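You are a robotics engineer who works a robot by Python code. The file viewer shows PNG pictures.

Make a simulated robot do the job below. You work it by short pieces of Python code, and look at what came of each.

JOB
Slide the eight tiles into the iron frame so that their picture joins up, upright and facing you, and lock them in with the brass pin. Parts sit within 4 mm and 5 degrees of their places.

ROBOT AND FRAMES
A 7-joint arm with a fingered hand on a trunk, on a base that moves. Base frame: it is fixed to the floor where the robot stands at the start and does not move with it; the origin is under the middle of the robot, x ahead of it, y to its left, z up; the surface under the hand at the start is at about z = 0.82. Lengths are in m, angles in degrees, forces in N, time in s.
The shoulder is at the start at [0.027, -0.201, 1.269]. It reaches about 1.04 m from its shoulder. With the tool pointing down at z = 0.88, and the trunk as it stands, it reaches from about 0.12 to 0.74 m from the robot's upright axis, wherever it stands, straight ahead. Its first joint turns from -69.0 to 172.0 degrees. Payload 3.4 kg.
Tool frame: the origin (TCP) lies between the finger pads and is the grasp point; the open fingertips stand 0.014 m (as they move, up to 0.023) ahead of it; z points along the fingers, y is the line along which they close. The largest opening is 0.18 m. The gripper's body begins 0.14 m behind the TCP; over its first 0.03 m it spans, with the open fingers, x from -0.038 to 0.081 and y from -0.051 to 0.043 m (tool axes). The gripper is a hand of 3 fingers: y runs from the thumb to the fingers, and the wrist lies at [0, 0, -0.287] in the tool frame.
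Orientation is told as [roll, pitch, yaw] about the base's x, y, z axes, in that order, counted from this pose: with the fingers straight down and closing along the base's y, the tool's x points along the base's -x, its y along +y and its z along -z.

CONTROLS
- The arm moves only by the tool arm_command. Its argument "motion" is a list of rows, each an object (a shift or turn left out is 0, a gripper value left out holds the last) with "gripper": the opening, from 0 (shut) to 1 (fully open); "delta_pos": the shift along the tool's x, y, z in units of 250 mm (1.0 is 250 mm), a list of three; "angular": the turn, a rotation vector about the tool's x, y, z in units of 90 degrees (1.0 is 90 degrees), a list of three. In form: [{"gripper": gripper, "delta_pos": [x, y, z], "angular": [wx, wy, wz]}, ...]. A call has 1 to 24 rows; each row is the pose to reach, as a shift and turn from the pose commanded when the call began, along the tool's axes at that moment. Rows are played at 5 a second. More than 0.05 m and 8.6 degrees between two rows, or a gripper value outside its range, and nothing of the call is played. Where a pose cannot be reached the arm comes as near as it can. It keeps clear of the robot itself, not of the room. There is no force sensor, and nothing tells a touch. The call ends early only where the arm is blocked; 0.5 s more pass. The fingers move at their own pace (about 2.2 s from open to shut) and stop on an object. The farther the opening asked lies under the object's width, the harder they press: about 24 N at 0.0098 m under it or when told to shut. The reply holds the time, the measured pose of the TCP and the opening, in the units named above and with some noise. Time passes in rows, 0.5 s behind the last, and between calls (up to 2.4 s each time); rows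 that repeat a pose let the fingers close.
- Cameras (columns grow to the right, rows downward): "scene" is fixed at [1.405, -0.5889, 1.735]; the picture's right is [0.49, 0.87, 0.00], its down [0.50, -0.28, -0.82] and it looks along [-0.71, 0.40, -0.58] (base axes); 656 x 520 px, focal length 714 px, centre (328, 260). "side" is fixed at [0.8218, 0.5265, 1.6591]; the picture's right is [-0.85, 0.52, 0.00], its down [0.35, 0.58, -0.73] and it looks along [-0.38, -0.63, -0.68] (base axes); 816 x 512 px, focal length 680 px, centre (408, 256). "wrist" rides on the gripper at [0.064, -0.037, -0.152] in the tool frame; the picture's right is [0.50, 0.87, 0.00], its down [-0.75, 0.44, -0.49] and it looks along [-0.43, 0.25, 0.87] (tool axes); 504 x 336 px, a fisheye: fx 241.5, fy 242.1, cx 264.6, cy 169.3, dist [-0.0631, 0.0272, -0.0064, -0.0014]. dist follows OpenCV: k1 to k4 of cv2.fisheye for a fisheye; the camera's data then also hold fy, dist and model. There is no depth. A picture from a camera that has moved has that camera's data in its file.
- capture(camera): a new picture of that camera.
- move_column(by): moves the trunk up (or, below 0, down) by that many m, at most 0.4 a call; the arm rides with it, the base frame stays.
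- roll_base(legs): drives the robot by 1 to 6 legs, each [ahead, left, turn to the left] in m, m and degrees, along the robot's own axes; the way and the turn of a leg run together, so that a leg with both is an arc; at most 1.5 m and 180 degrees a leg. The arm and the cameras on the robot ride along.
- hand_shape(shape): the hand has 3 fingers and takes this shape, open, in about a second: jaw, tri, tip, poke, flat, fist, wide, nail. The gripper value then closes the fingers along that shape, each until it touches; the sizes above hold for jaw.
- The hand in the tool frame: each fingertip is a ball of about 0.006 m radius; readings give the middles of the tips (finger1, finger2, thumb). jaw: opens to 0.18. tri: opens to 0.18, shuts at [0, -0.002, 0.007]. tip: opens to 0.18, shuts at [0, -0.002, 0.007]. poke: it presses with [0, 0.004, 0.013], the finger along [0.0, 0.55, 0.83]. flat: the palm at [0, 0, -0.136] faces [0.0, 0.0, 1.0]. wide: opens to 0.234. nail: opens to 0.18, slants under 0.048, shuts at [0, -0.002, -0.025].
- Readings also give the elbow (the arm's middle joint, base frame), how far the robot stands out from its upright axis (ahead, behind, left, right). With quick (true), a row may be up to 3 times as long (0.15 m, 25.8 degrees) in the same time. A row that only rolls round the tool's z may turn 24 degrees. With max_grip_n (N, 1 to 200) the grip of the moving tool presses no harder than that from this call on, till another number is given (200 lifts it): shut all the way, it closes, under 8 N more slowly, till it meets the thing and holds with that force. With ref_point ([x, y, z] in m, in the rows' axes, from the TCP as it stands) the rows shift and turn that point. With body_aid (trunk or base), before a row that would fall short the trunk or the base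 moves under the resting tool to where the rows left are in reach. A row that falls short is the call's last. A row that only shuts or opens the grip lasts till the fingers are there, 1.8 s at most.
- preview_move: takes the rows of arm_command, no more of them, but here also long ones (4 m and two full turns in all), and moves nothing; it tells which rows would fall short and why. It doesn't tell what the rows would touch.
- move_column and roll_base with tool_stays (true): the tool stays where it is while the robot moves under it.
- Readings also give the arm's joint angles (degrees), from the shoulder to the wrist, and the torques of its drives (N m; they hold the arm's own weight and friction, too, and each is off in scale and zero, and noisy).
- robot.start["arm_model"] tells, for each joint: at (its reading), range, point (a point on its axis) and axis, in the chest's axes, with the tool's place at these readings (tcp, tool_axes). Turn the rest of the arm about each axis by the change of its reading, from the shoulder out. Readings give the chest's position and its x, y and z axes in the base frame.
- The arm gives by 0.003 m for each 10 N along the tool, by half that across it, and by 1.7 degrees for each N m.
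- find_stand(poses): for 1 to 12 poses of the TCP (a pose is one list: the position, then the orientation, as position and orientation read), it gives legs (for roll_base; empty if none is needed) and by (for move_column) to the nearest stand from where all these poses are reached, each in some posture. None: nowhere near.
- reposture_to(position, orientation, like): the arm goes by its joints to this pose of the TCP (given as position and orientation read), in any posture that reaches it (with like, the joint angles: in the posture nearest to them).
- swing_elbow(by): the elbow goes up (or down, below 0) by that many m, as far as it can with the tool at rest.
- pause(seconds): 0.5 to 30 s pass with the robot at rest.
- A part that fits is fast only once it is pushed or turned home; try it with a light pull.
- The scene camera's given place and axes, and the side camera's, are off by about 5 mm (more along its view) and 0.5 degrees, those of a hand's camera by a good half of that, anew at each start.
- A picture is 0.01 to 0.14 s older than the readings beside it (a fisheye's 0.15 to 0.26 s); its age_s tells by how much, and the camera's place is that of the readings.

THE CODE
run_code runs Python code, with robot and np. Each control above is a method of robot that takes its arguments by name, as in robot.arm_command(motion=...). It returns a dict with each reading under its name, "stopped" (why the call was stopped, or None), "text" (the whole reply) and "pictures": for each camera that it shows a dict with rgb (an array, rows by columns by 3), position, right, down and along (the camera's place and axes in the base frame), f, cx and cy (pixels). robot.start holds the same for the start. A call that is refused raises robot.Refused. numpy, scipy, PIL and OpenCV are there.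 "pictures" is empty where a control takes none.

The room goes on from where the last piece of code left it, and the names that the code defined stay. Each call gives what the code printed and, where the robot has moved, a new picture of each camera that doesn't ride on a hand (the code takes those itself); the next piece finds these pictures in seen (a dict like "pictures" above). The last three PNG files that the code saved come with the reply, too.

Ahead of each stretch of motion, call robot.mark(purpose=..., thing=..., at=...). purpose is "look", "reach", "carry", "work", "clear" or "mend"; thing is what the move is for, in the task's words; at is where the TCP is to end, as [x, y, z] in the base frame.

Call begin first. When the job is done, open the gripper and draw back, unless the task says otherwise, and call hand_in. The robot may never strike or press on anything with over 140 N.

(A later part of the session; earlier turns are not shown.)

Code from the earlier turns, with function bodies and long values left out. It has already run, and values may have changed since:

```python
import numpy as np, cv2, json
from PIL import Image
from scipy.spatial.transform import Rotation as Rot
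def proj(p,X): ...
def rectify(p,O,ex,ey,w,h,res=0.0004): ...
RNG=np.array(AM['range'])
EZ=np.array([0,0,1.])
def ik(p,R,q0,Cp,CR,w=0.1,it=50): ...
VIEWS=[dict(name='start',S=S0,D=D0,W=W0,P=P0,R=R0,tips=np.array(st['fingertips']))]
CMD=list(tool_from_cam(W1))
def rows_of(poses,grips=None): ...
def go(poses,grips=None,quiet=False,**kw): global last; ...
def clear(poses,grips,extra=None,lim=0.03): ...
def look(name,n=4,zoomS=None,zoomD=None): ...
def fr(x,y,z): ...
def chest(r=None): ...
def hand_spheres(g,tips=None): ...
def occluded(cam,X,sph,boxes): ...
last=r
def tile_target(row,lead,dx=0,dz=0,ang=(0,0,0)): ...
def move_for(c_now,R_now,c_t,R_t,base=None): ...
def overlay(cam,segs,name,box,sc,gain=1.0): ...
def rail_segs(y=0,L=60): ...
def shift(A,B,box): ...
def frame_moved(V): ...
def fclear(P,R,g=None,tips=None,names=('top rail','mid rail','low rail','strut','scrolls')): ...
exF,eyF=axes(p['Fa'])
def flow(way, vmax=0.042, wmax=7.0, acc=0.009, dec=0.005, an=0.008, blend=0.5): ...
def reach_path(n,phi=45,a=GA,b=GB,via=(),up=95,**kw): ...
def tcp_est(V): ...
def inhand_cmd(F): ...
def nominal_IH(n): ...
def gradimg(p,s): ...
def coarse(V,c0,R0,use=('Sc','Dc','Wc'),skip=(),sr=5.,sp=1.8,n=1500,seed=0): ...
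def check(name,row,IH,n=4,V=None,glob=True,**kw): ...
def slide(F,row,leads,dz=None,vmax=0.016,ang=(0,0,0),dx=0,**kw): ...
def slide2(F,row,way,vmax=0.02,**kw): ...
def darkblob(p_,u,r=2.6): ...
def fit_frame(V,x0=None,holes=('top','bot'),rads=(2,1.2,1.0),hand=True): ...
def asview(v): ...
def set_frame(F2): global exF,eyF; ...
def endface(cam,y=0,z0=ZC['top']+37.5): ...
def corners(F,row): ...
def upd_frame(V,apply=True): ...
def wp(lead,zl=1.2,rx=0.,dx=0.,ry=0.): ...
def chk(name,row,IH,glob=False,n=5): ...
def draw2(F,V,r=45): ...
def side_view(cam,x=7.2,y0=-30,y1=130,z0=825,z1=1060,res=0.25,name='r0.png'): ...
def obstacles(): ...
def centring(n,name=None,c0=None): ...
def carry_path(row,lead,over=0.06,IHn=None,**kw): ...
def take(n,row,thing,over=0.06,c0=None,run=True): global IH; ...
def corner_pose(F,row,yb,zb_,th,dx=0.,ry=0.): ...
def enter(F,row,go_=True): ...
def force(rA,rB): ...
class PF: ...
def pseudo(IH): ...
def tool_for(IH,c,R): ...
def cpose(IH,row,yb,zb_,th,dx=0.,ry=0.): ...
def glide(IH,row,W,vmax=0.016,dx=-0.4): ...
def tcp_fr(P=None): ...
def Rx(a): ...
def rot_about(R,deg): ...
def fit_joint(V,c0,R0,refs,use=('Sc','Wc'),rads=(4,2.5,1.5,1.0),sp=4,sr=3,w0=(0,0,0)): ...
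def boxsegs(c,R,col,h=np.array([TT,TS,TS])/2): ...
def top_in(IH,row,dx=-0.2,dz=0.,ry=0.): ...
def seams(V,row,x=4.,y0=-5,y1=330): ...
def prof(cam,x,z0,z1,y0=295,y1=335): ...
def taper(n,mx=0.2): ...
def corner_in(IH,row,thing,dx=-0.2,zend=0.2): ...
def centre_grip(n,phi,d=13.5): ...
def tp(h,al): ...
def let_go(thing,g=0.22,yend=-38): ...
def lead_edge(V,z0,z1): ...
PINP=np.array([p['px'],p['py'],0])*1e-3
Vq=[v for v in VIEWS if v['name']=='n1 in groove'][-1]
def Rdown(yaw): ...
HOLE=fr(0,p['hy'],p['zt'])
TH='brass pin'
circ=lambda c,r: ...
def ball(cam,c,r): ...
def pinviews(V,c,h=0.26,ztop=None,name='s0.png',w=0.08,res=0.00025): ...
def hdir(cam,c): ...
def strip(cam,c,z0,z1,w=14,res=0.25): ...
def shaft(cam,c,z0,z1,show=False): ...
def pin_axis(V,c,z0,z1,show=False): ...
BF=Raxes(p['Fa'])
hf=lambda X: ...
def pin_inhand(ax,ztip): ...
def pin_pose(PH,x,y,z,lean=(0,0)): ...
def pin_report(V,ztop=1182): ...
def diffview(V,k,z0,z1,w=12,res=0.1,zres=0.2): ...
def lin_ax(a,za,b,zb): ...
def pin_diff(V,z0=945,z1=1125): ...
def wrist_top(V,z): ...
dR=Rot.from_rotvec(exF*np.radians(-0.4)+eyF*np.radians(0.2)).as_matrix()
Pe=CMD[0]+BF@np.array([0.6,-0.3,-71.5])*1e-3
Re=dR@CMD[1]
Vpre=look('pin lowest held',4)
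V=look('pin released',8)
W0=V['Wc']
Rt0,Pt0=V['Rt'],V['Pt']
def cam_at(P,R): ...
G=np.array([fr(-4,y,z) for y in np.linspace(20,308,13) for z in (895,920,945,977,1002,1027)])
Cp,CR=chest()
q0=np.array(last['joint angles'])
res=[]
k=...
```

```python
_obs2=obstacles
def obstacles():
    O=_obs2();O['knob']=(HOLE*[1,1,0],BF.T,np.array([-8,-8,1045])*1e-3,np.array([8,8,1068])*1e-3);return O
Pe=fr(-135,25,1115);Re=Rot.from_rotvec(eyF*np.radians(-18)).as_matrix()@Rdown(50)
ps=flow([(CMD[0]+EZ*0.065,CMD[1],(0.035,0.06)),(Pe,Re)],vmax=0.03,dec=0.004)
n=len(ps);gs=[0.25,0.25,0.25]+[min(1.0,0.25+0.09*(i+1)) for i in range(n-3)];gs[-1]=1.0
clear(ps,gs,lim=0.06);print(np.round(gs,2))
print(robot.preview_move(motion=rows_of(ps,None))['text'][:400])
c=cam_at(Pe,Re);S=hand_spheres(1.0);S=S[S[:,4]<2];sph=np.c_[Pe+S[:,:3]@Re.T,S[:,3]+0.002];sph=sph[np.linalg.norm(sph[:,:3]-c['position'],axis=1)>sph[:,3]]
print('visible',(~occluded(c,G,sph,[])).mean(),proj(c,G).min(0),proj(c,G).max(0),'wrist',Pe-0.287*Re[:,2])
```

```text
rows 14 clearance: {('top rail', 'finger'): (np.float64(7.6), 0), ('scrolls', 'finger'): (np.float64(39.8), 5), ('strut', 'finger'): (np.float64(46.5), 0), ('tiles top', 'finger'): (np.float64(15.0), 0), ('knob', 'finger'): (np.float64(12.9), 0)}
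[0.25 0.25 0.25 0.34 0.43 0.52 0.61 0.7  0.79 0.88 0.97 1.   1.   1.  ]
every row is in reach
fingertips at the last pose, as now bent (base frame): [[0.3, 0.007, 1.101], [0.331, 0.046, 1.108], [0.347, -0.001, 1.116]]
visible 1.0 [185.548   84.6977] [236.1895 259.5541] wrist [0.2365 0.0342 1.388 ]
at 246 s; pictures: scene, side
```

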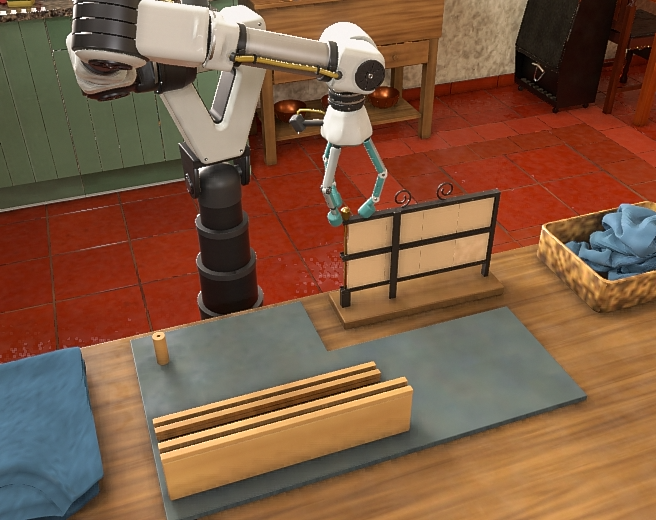

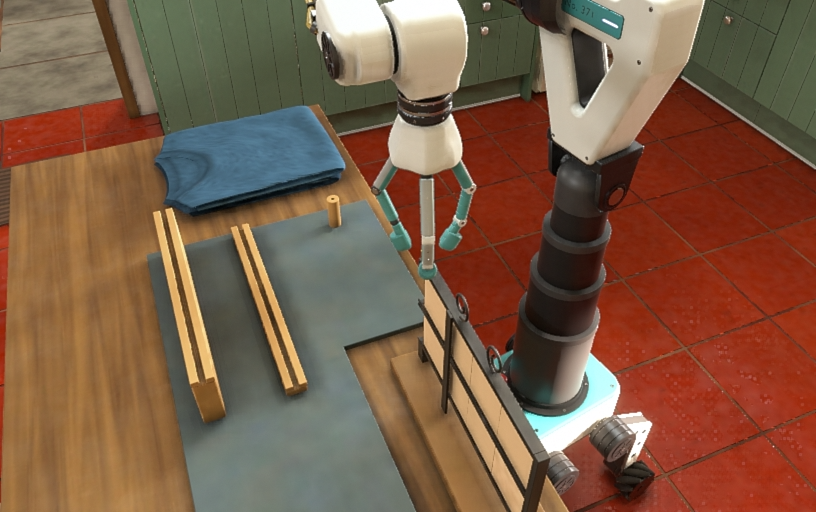

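```python
robot.mark(purpose='clear',thing='brass pin and frame',at=[float(x) for x in Pe])
go(ps,gs,max_grip_n=200)
V=look('final',10);upd_frame(V)
im=rectify(V['Wc'],fr(-4,335,1075),-eyF,-EZ,0.36,0.215,res=0.0003);Image.fromarray(im).save('r0.png')
Image.fromarray(cv2.resize(V['Wc']['rgb'],None,fx=2.5,fy=2.5,interpolation=cv2.INTER_CUBIC)).save('w0.png')
Image.fromarray(np.hstack([pinviews(V,HOLE,ztop=1.085,h=0.07,w=0.04,res=0.00012,name=None),pinviews(Vq,PINP,ztop=1.085-0.039,h=0.07,w=0.04,res=0.00012,name=None)])).save('d0.png')
print('lead edge top',lead_edge(V,975,1030),'bottom',lead_edge(V,895,945))
```

```text
{'stopped': None, 't': 249.0, 'position': [0.3246, 0.0172, 1.1148], 'orientation': [-15.8, -8.5, 51.0], 'finger_gap': 0.1796, 'fingertips': [[0.0835, 0.0481, 0.0075], [-0.0837, 0.0477, 0.007], [0.0004, -0.0964, 0.0072]], 'joint angles': [137.3, -4.0, -98.4, 114.1, -65.7, 73.3, 150.9], 'joint torques': [14.48, 6.75, 5.83, -4.81, 0.52, 0.4, 0.04], 'elbow': [0.3539, -0.2645, 1.5373], 'robot x, y, heading': [0.059, -0.1195, -0.4], 'chest position': [0.0675, -0.1226, 1.2692]}
  off cmd mm [ 0.9252 -0.4661 -0.2   ] deg [-0.1354  0.1387 -0.2068]
cam-tool off cmd [-0.825  -0.4133  0.5069] [-0.0018  0.224  -0.2009]
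frame moved x,y [-0.03  0.3 ] yaw 0.0 cost 69.7 | from start [2.3 5.5 0.2]
lead edge top 313.75 bottom 314.25
at 249 s; pictures: scene, side, r0.png, w0.png, d0.png
```

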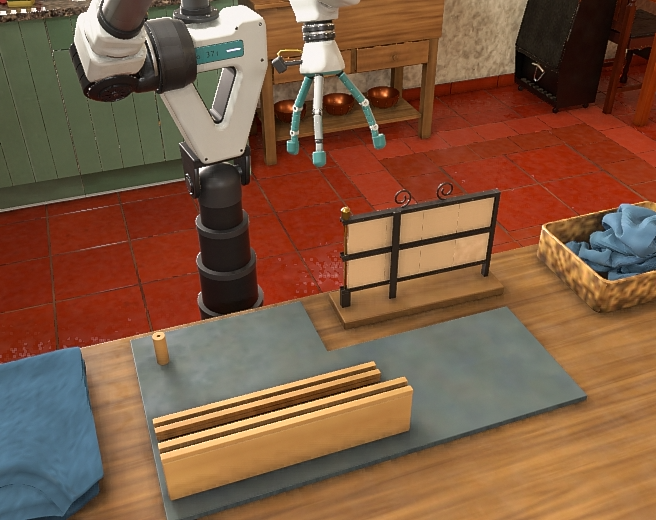

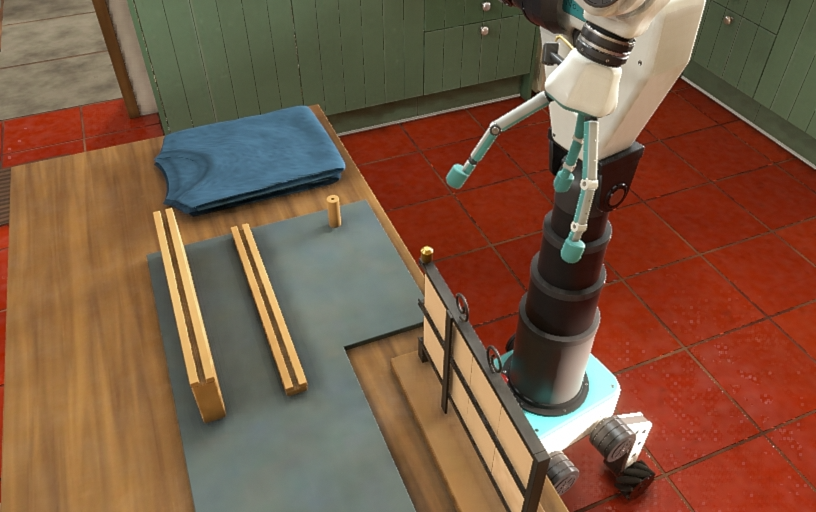

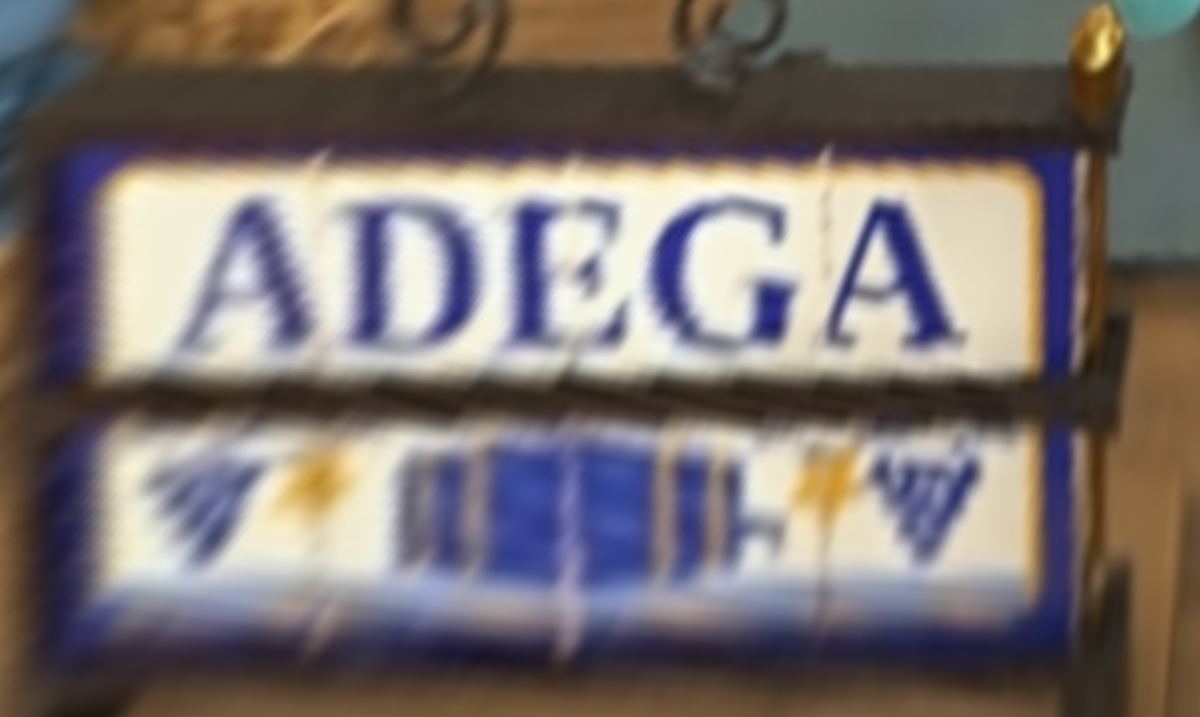

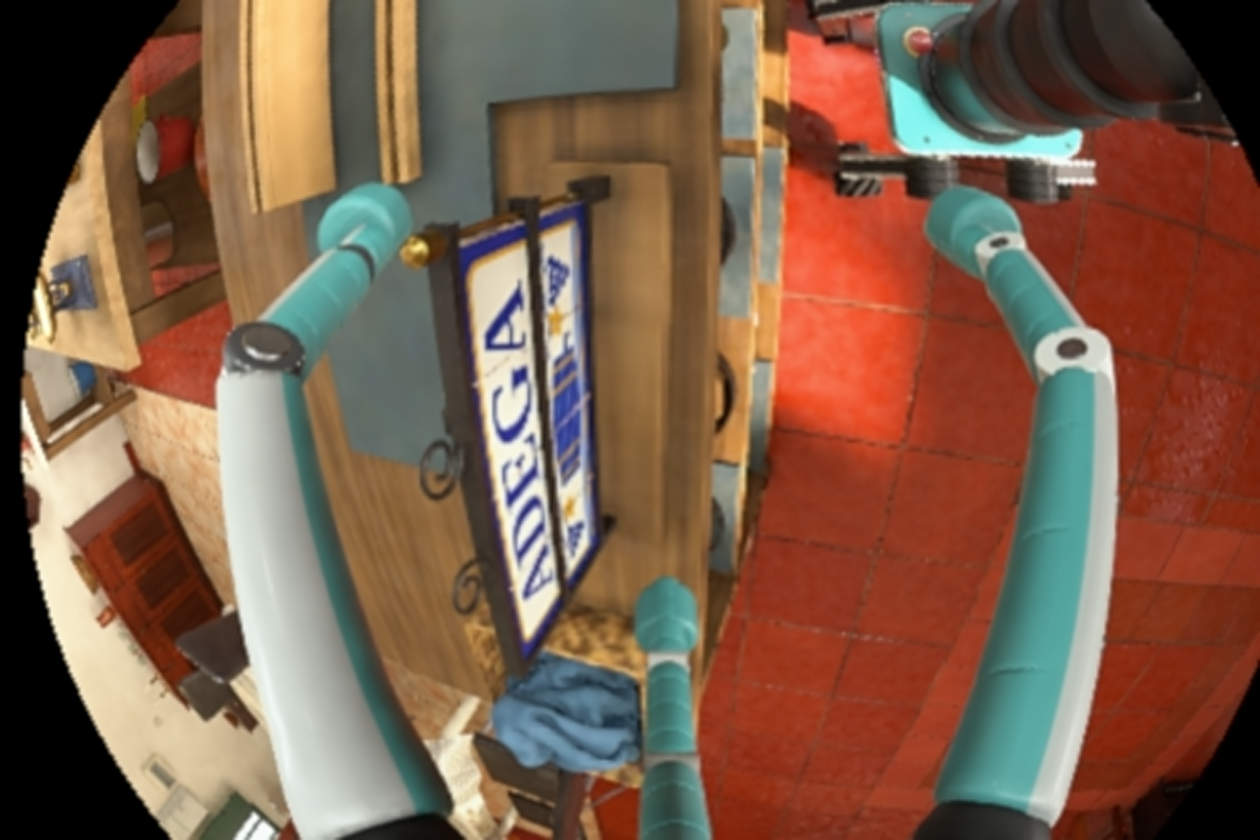

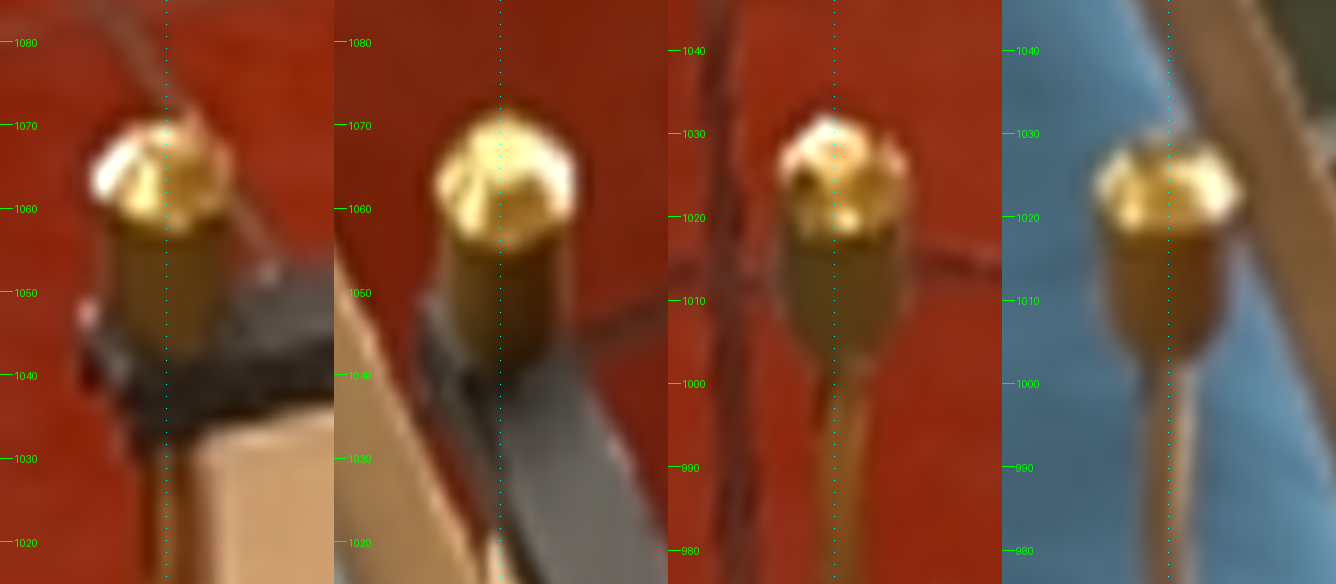

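```python
ims=[]
for k,kk in (('scene','S'),('side','D')):
    a=np.asarray(robot.start['pictures'][k]['rgb'],float);b=V[kk]['rgb'].astype(float);b*=a.mean()/b.mean()
    d=np.clip(3*np.abs(cv2.GaussianBlur(a-b,(0,0),0.8)),0,255).astype(np.uint8);ims.append(d[:512])
Image.fromarray(np.hstack(ims)).save('s0.png')
```

```text
at 249 s; pictures: s0.png
```

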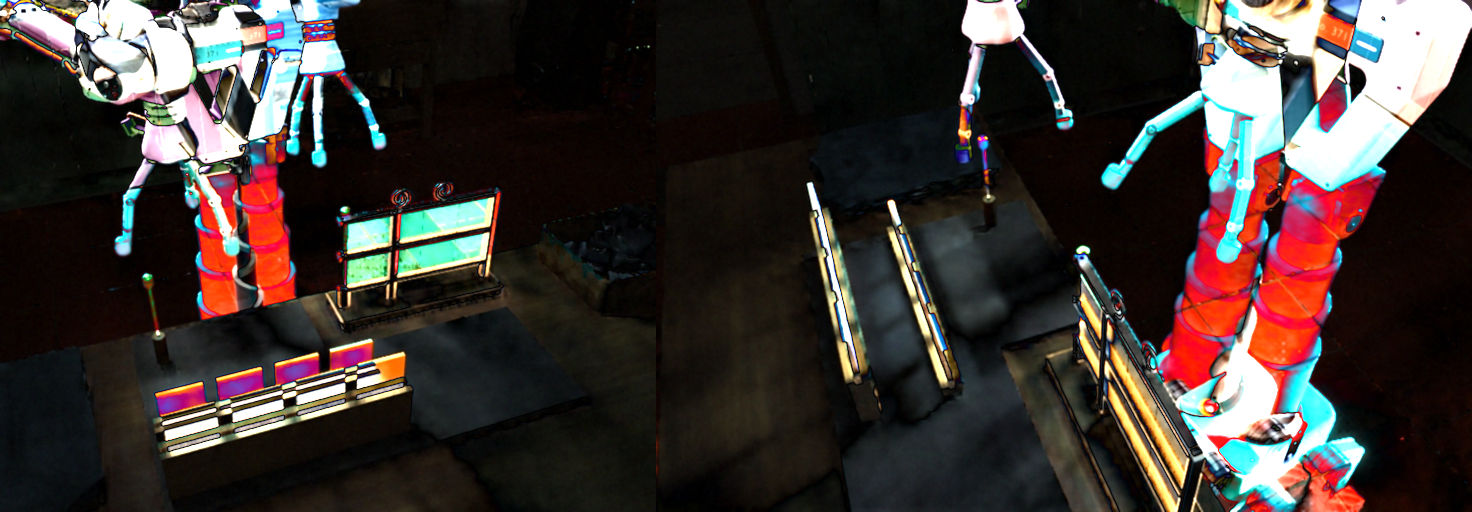

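Request:
hand_in()

```text
Handed in.
```

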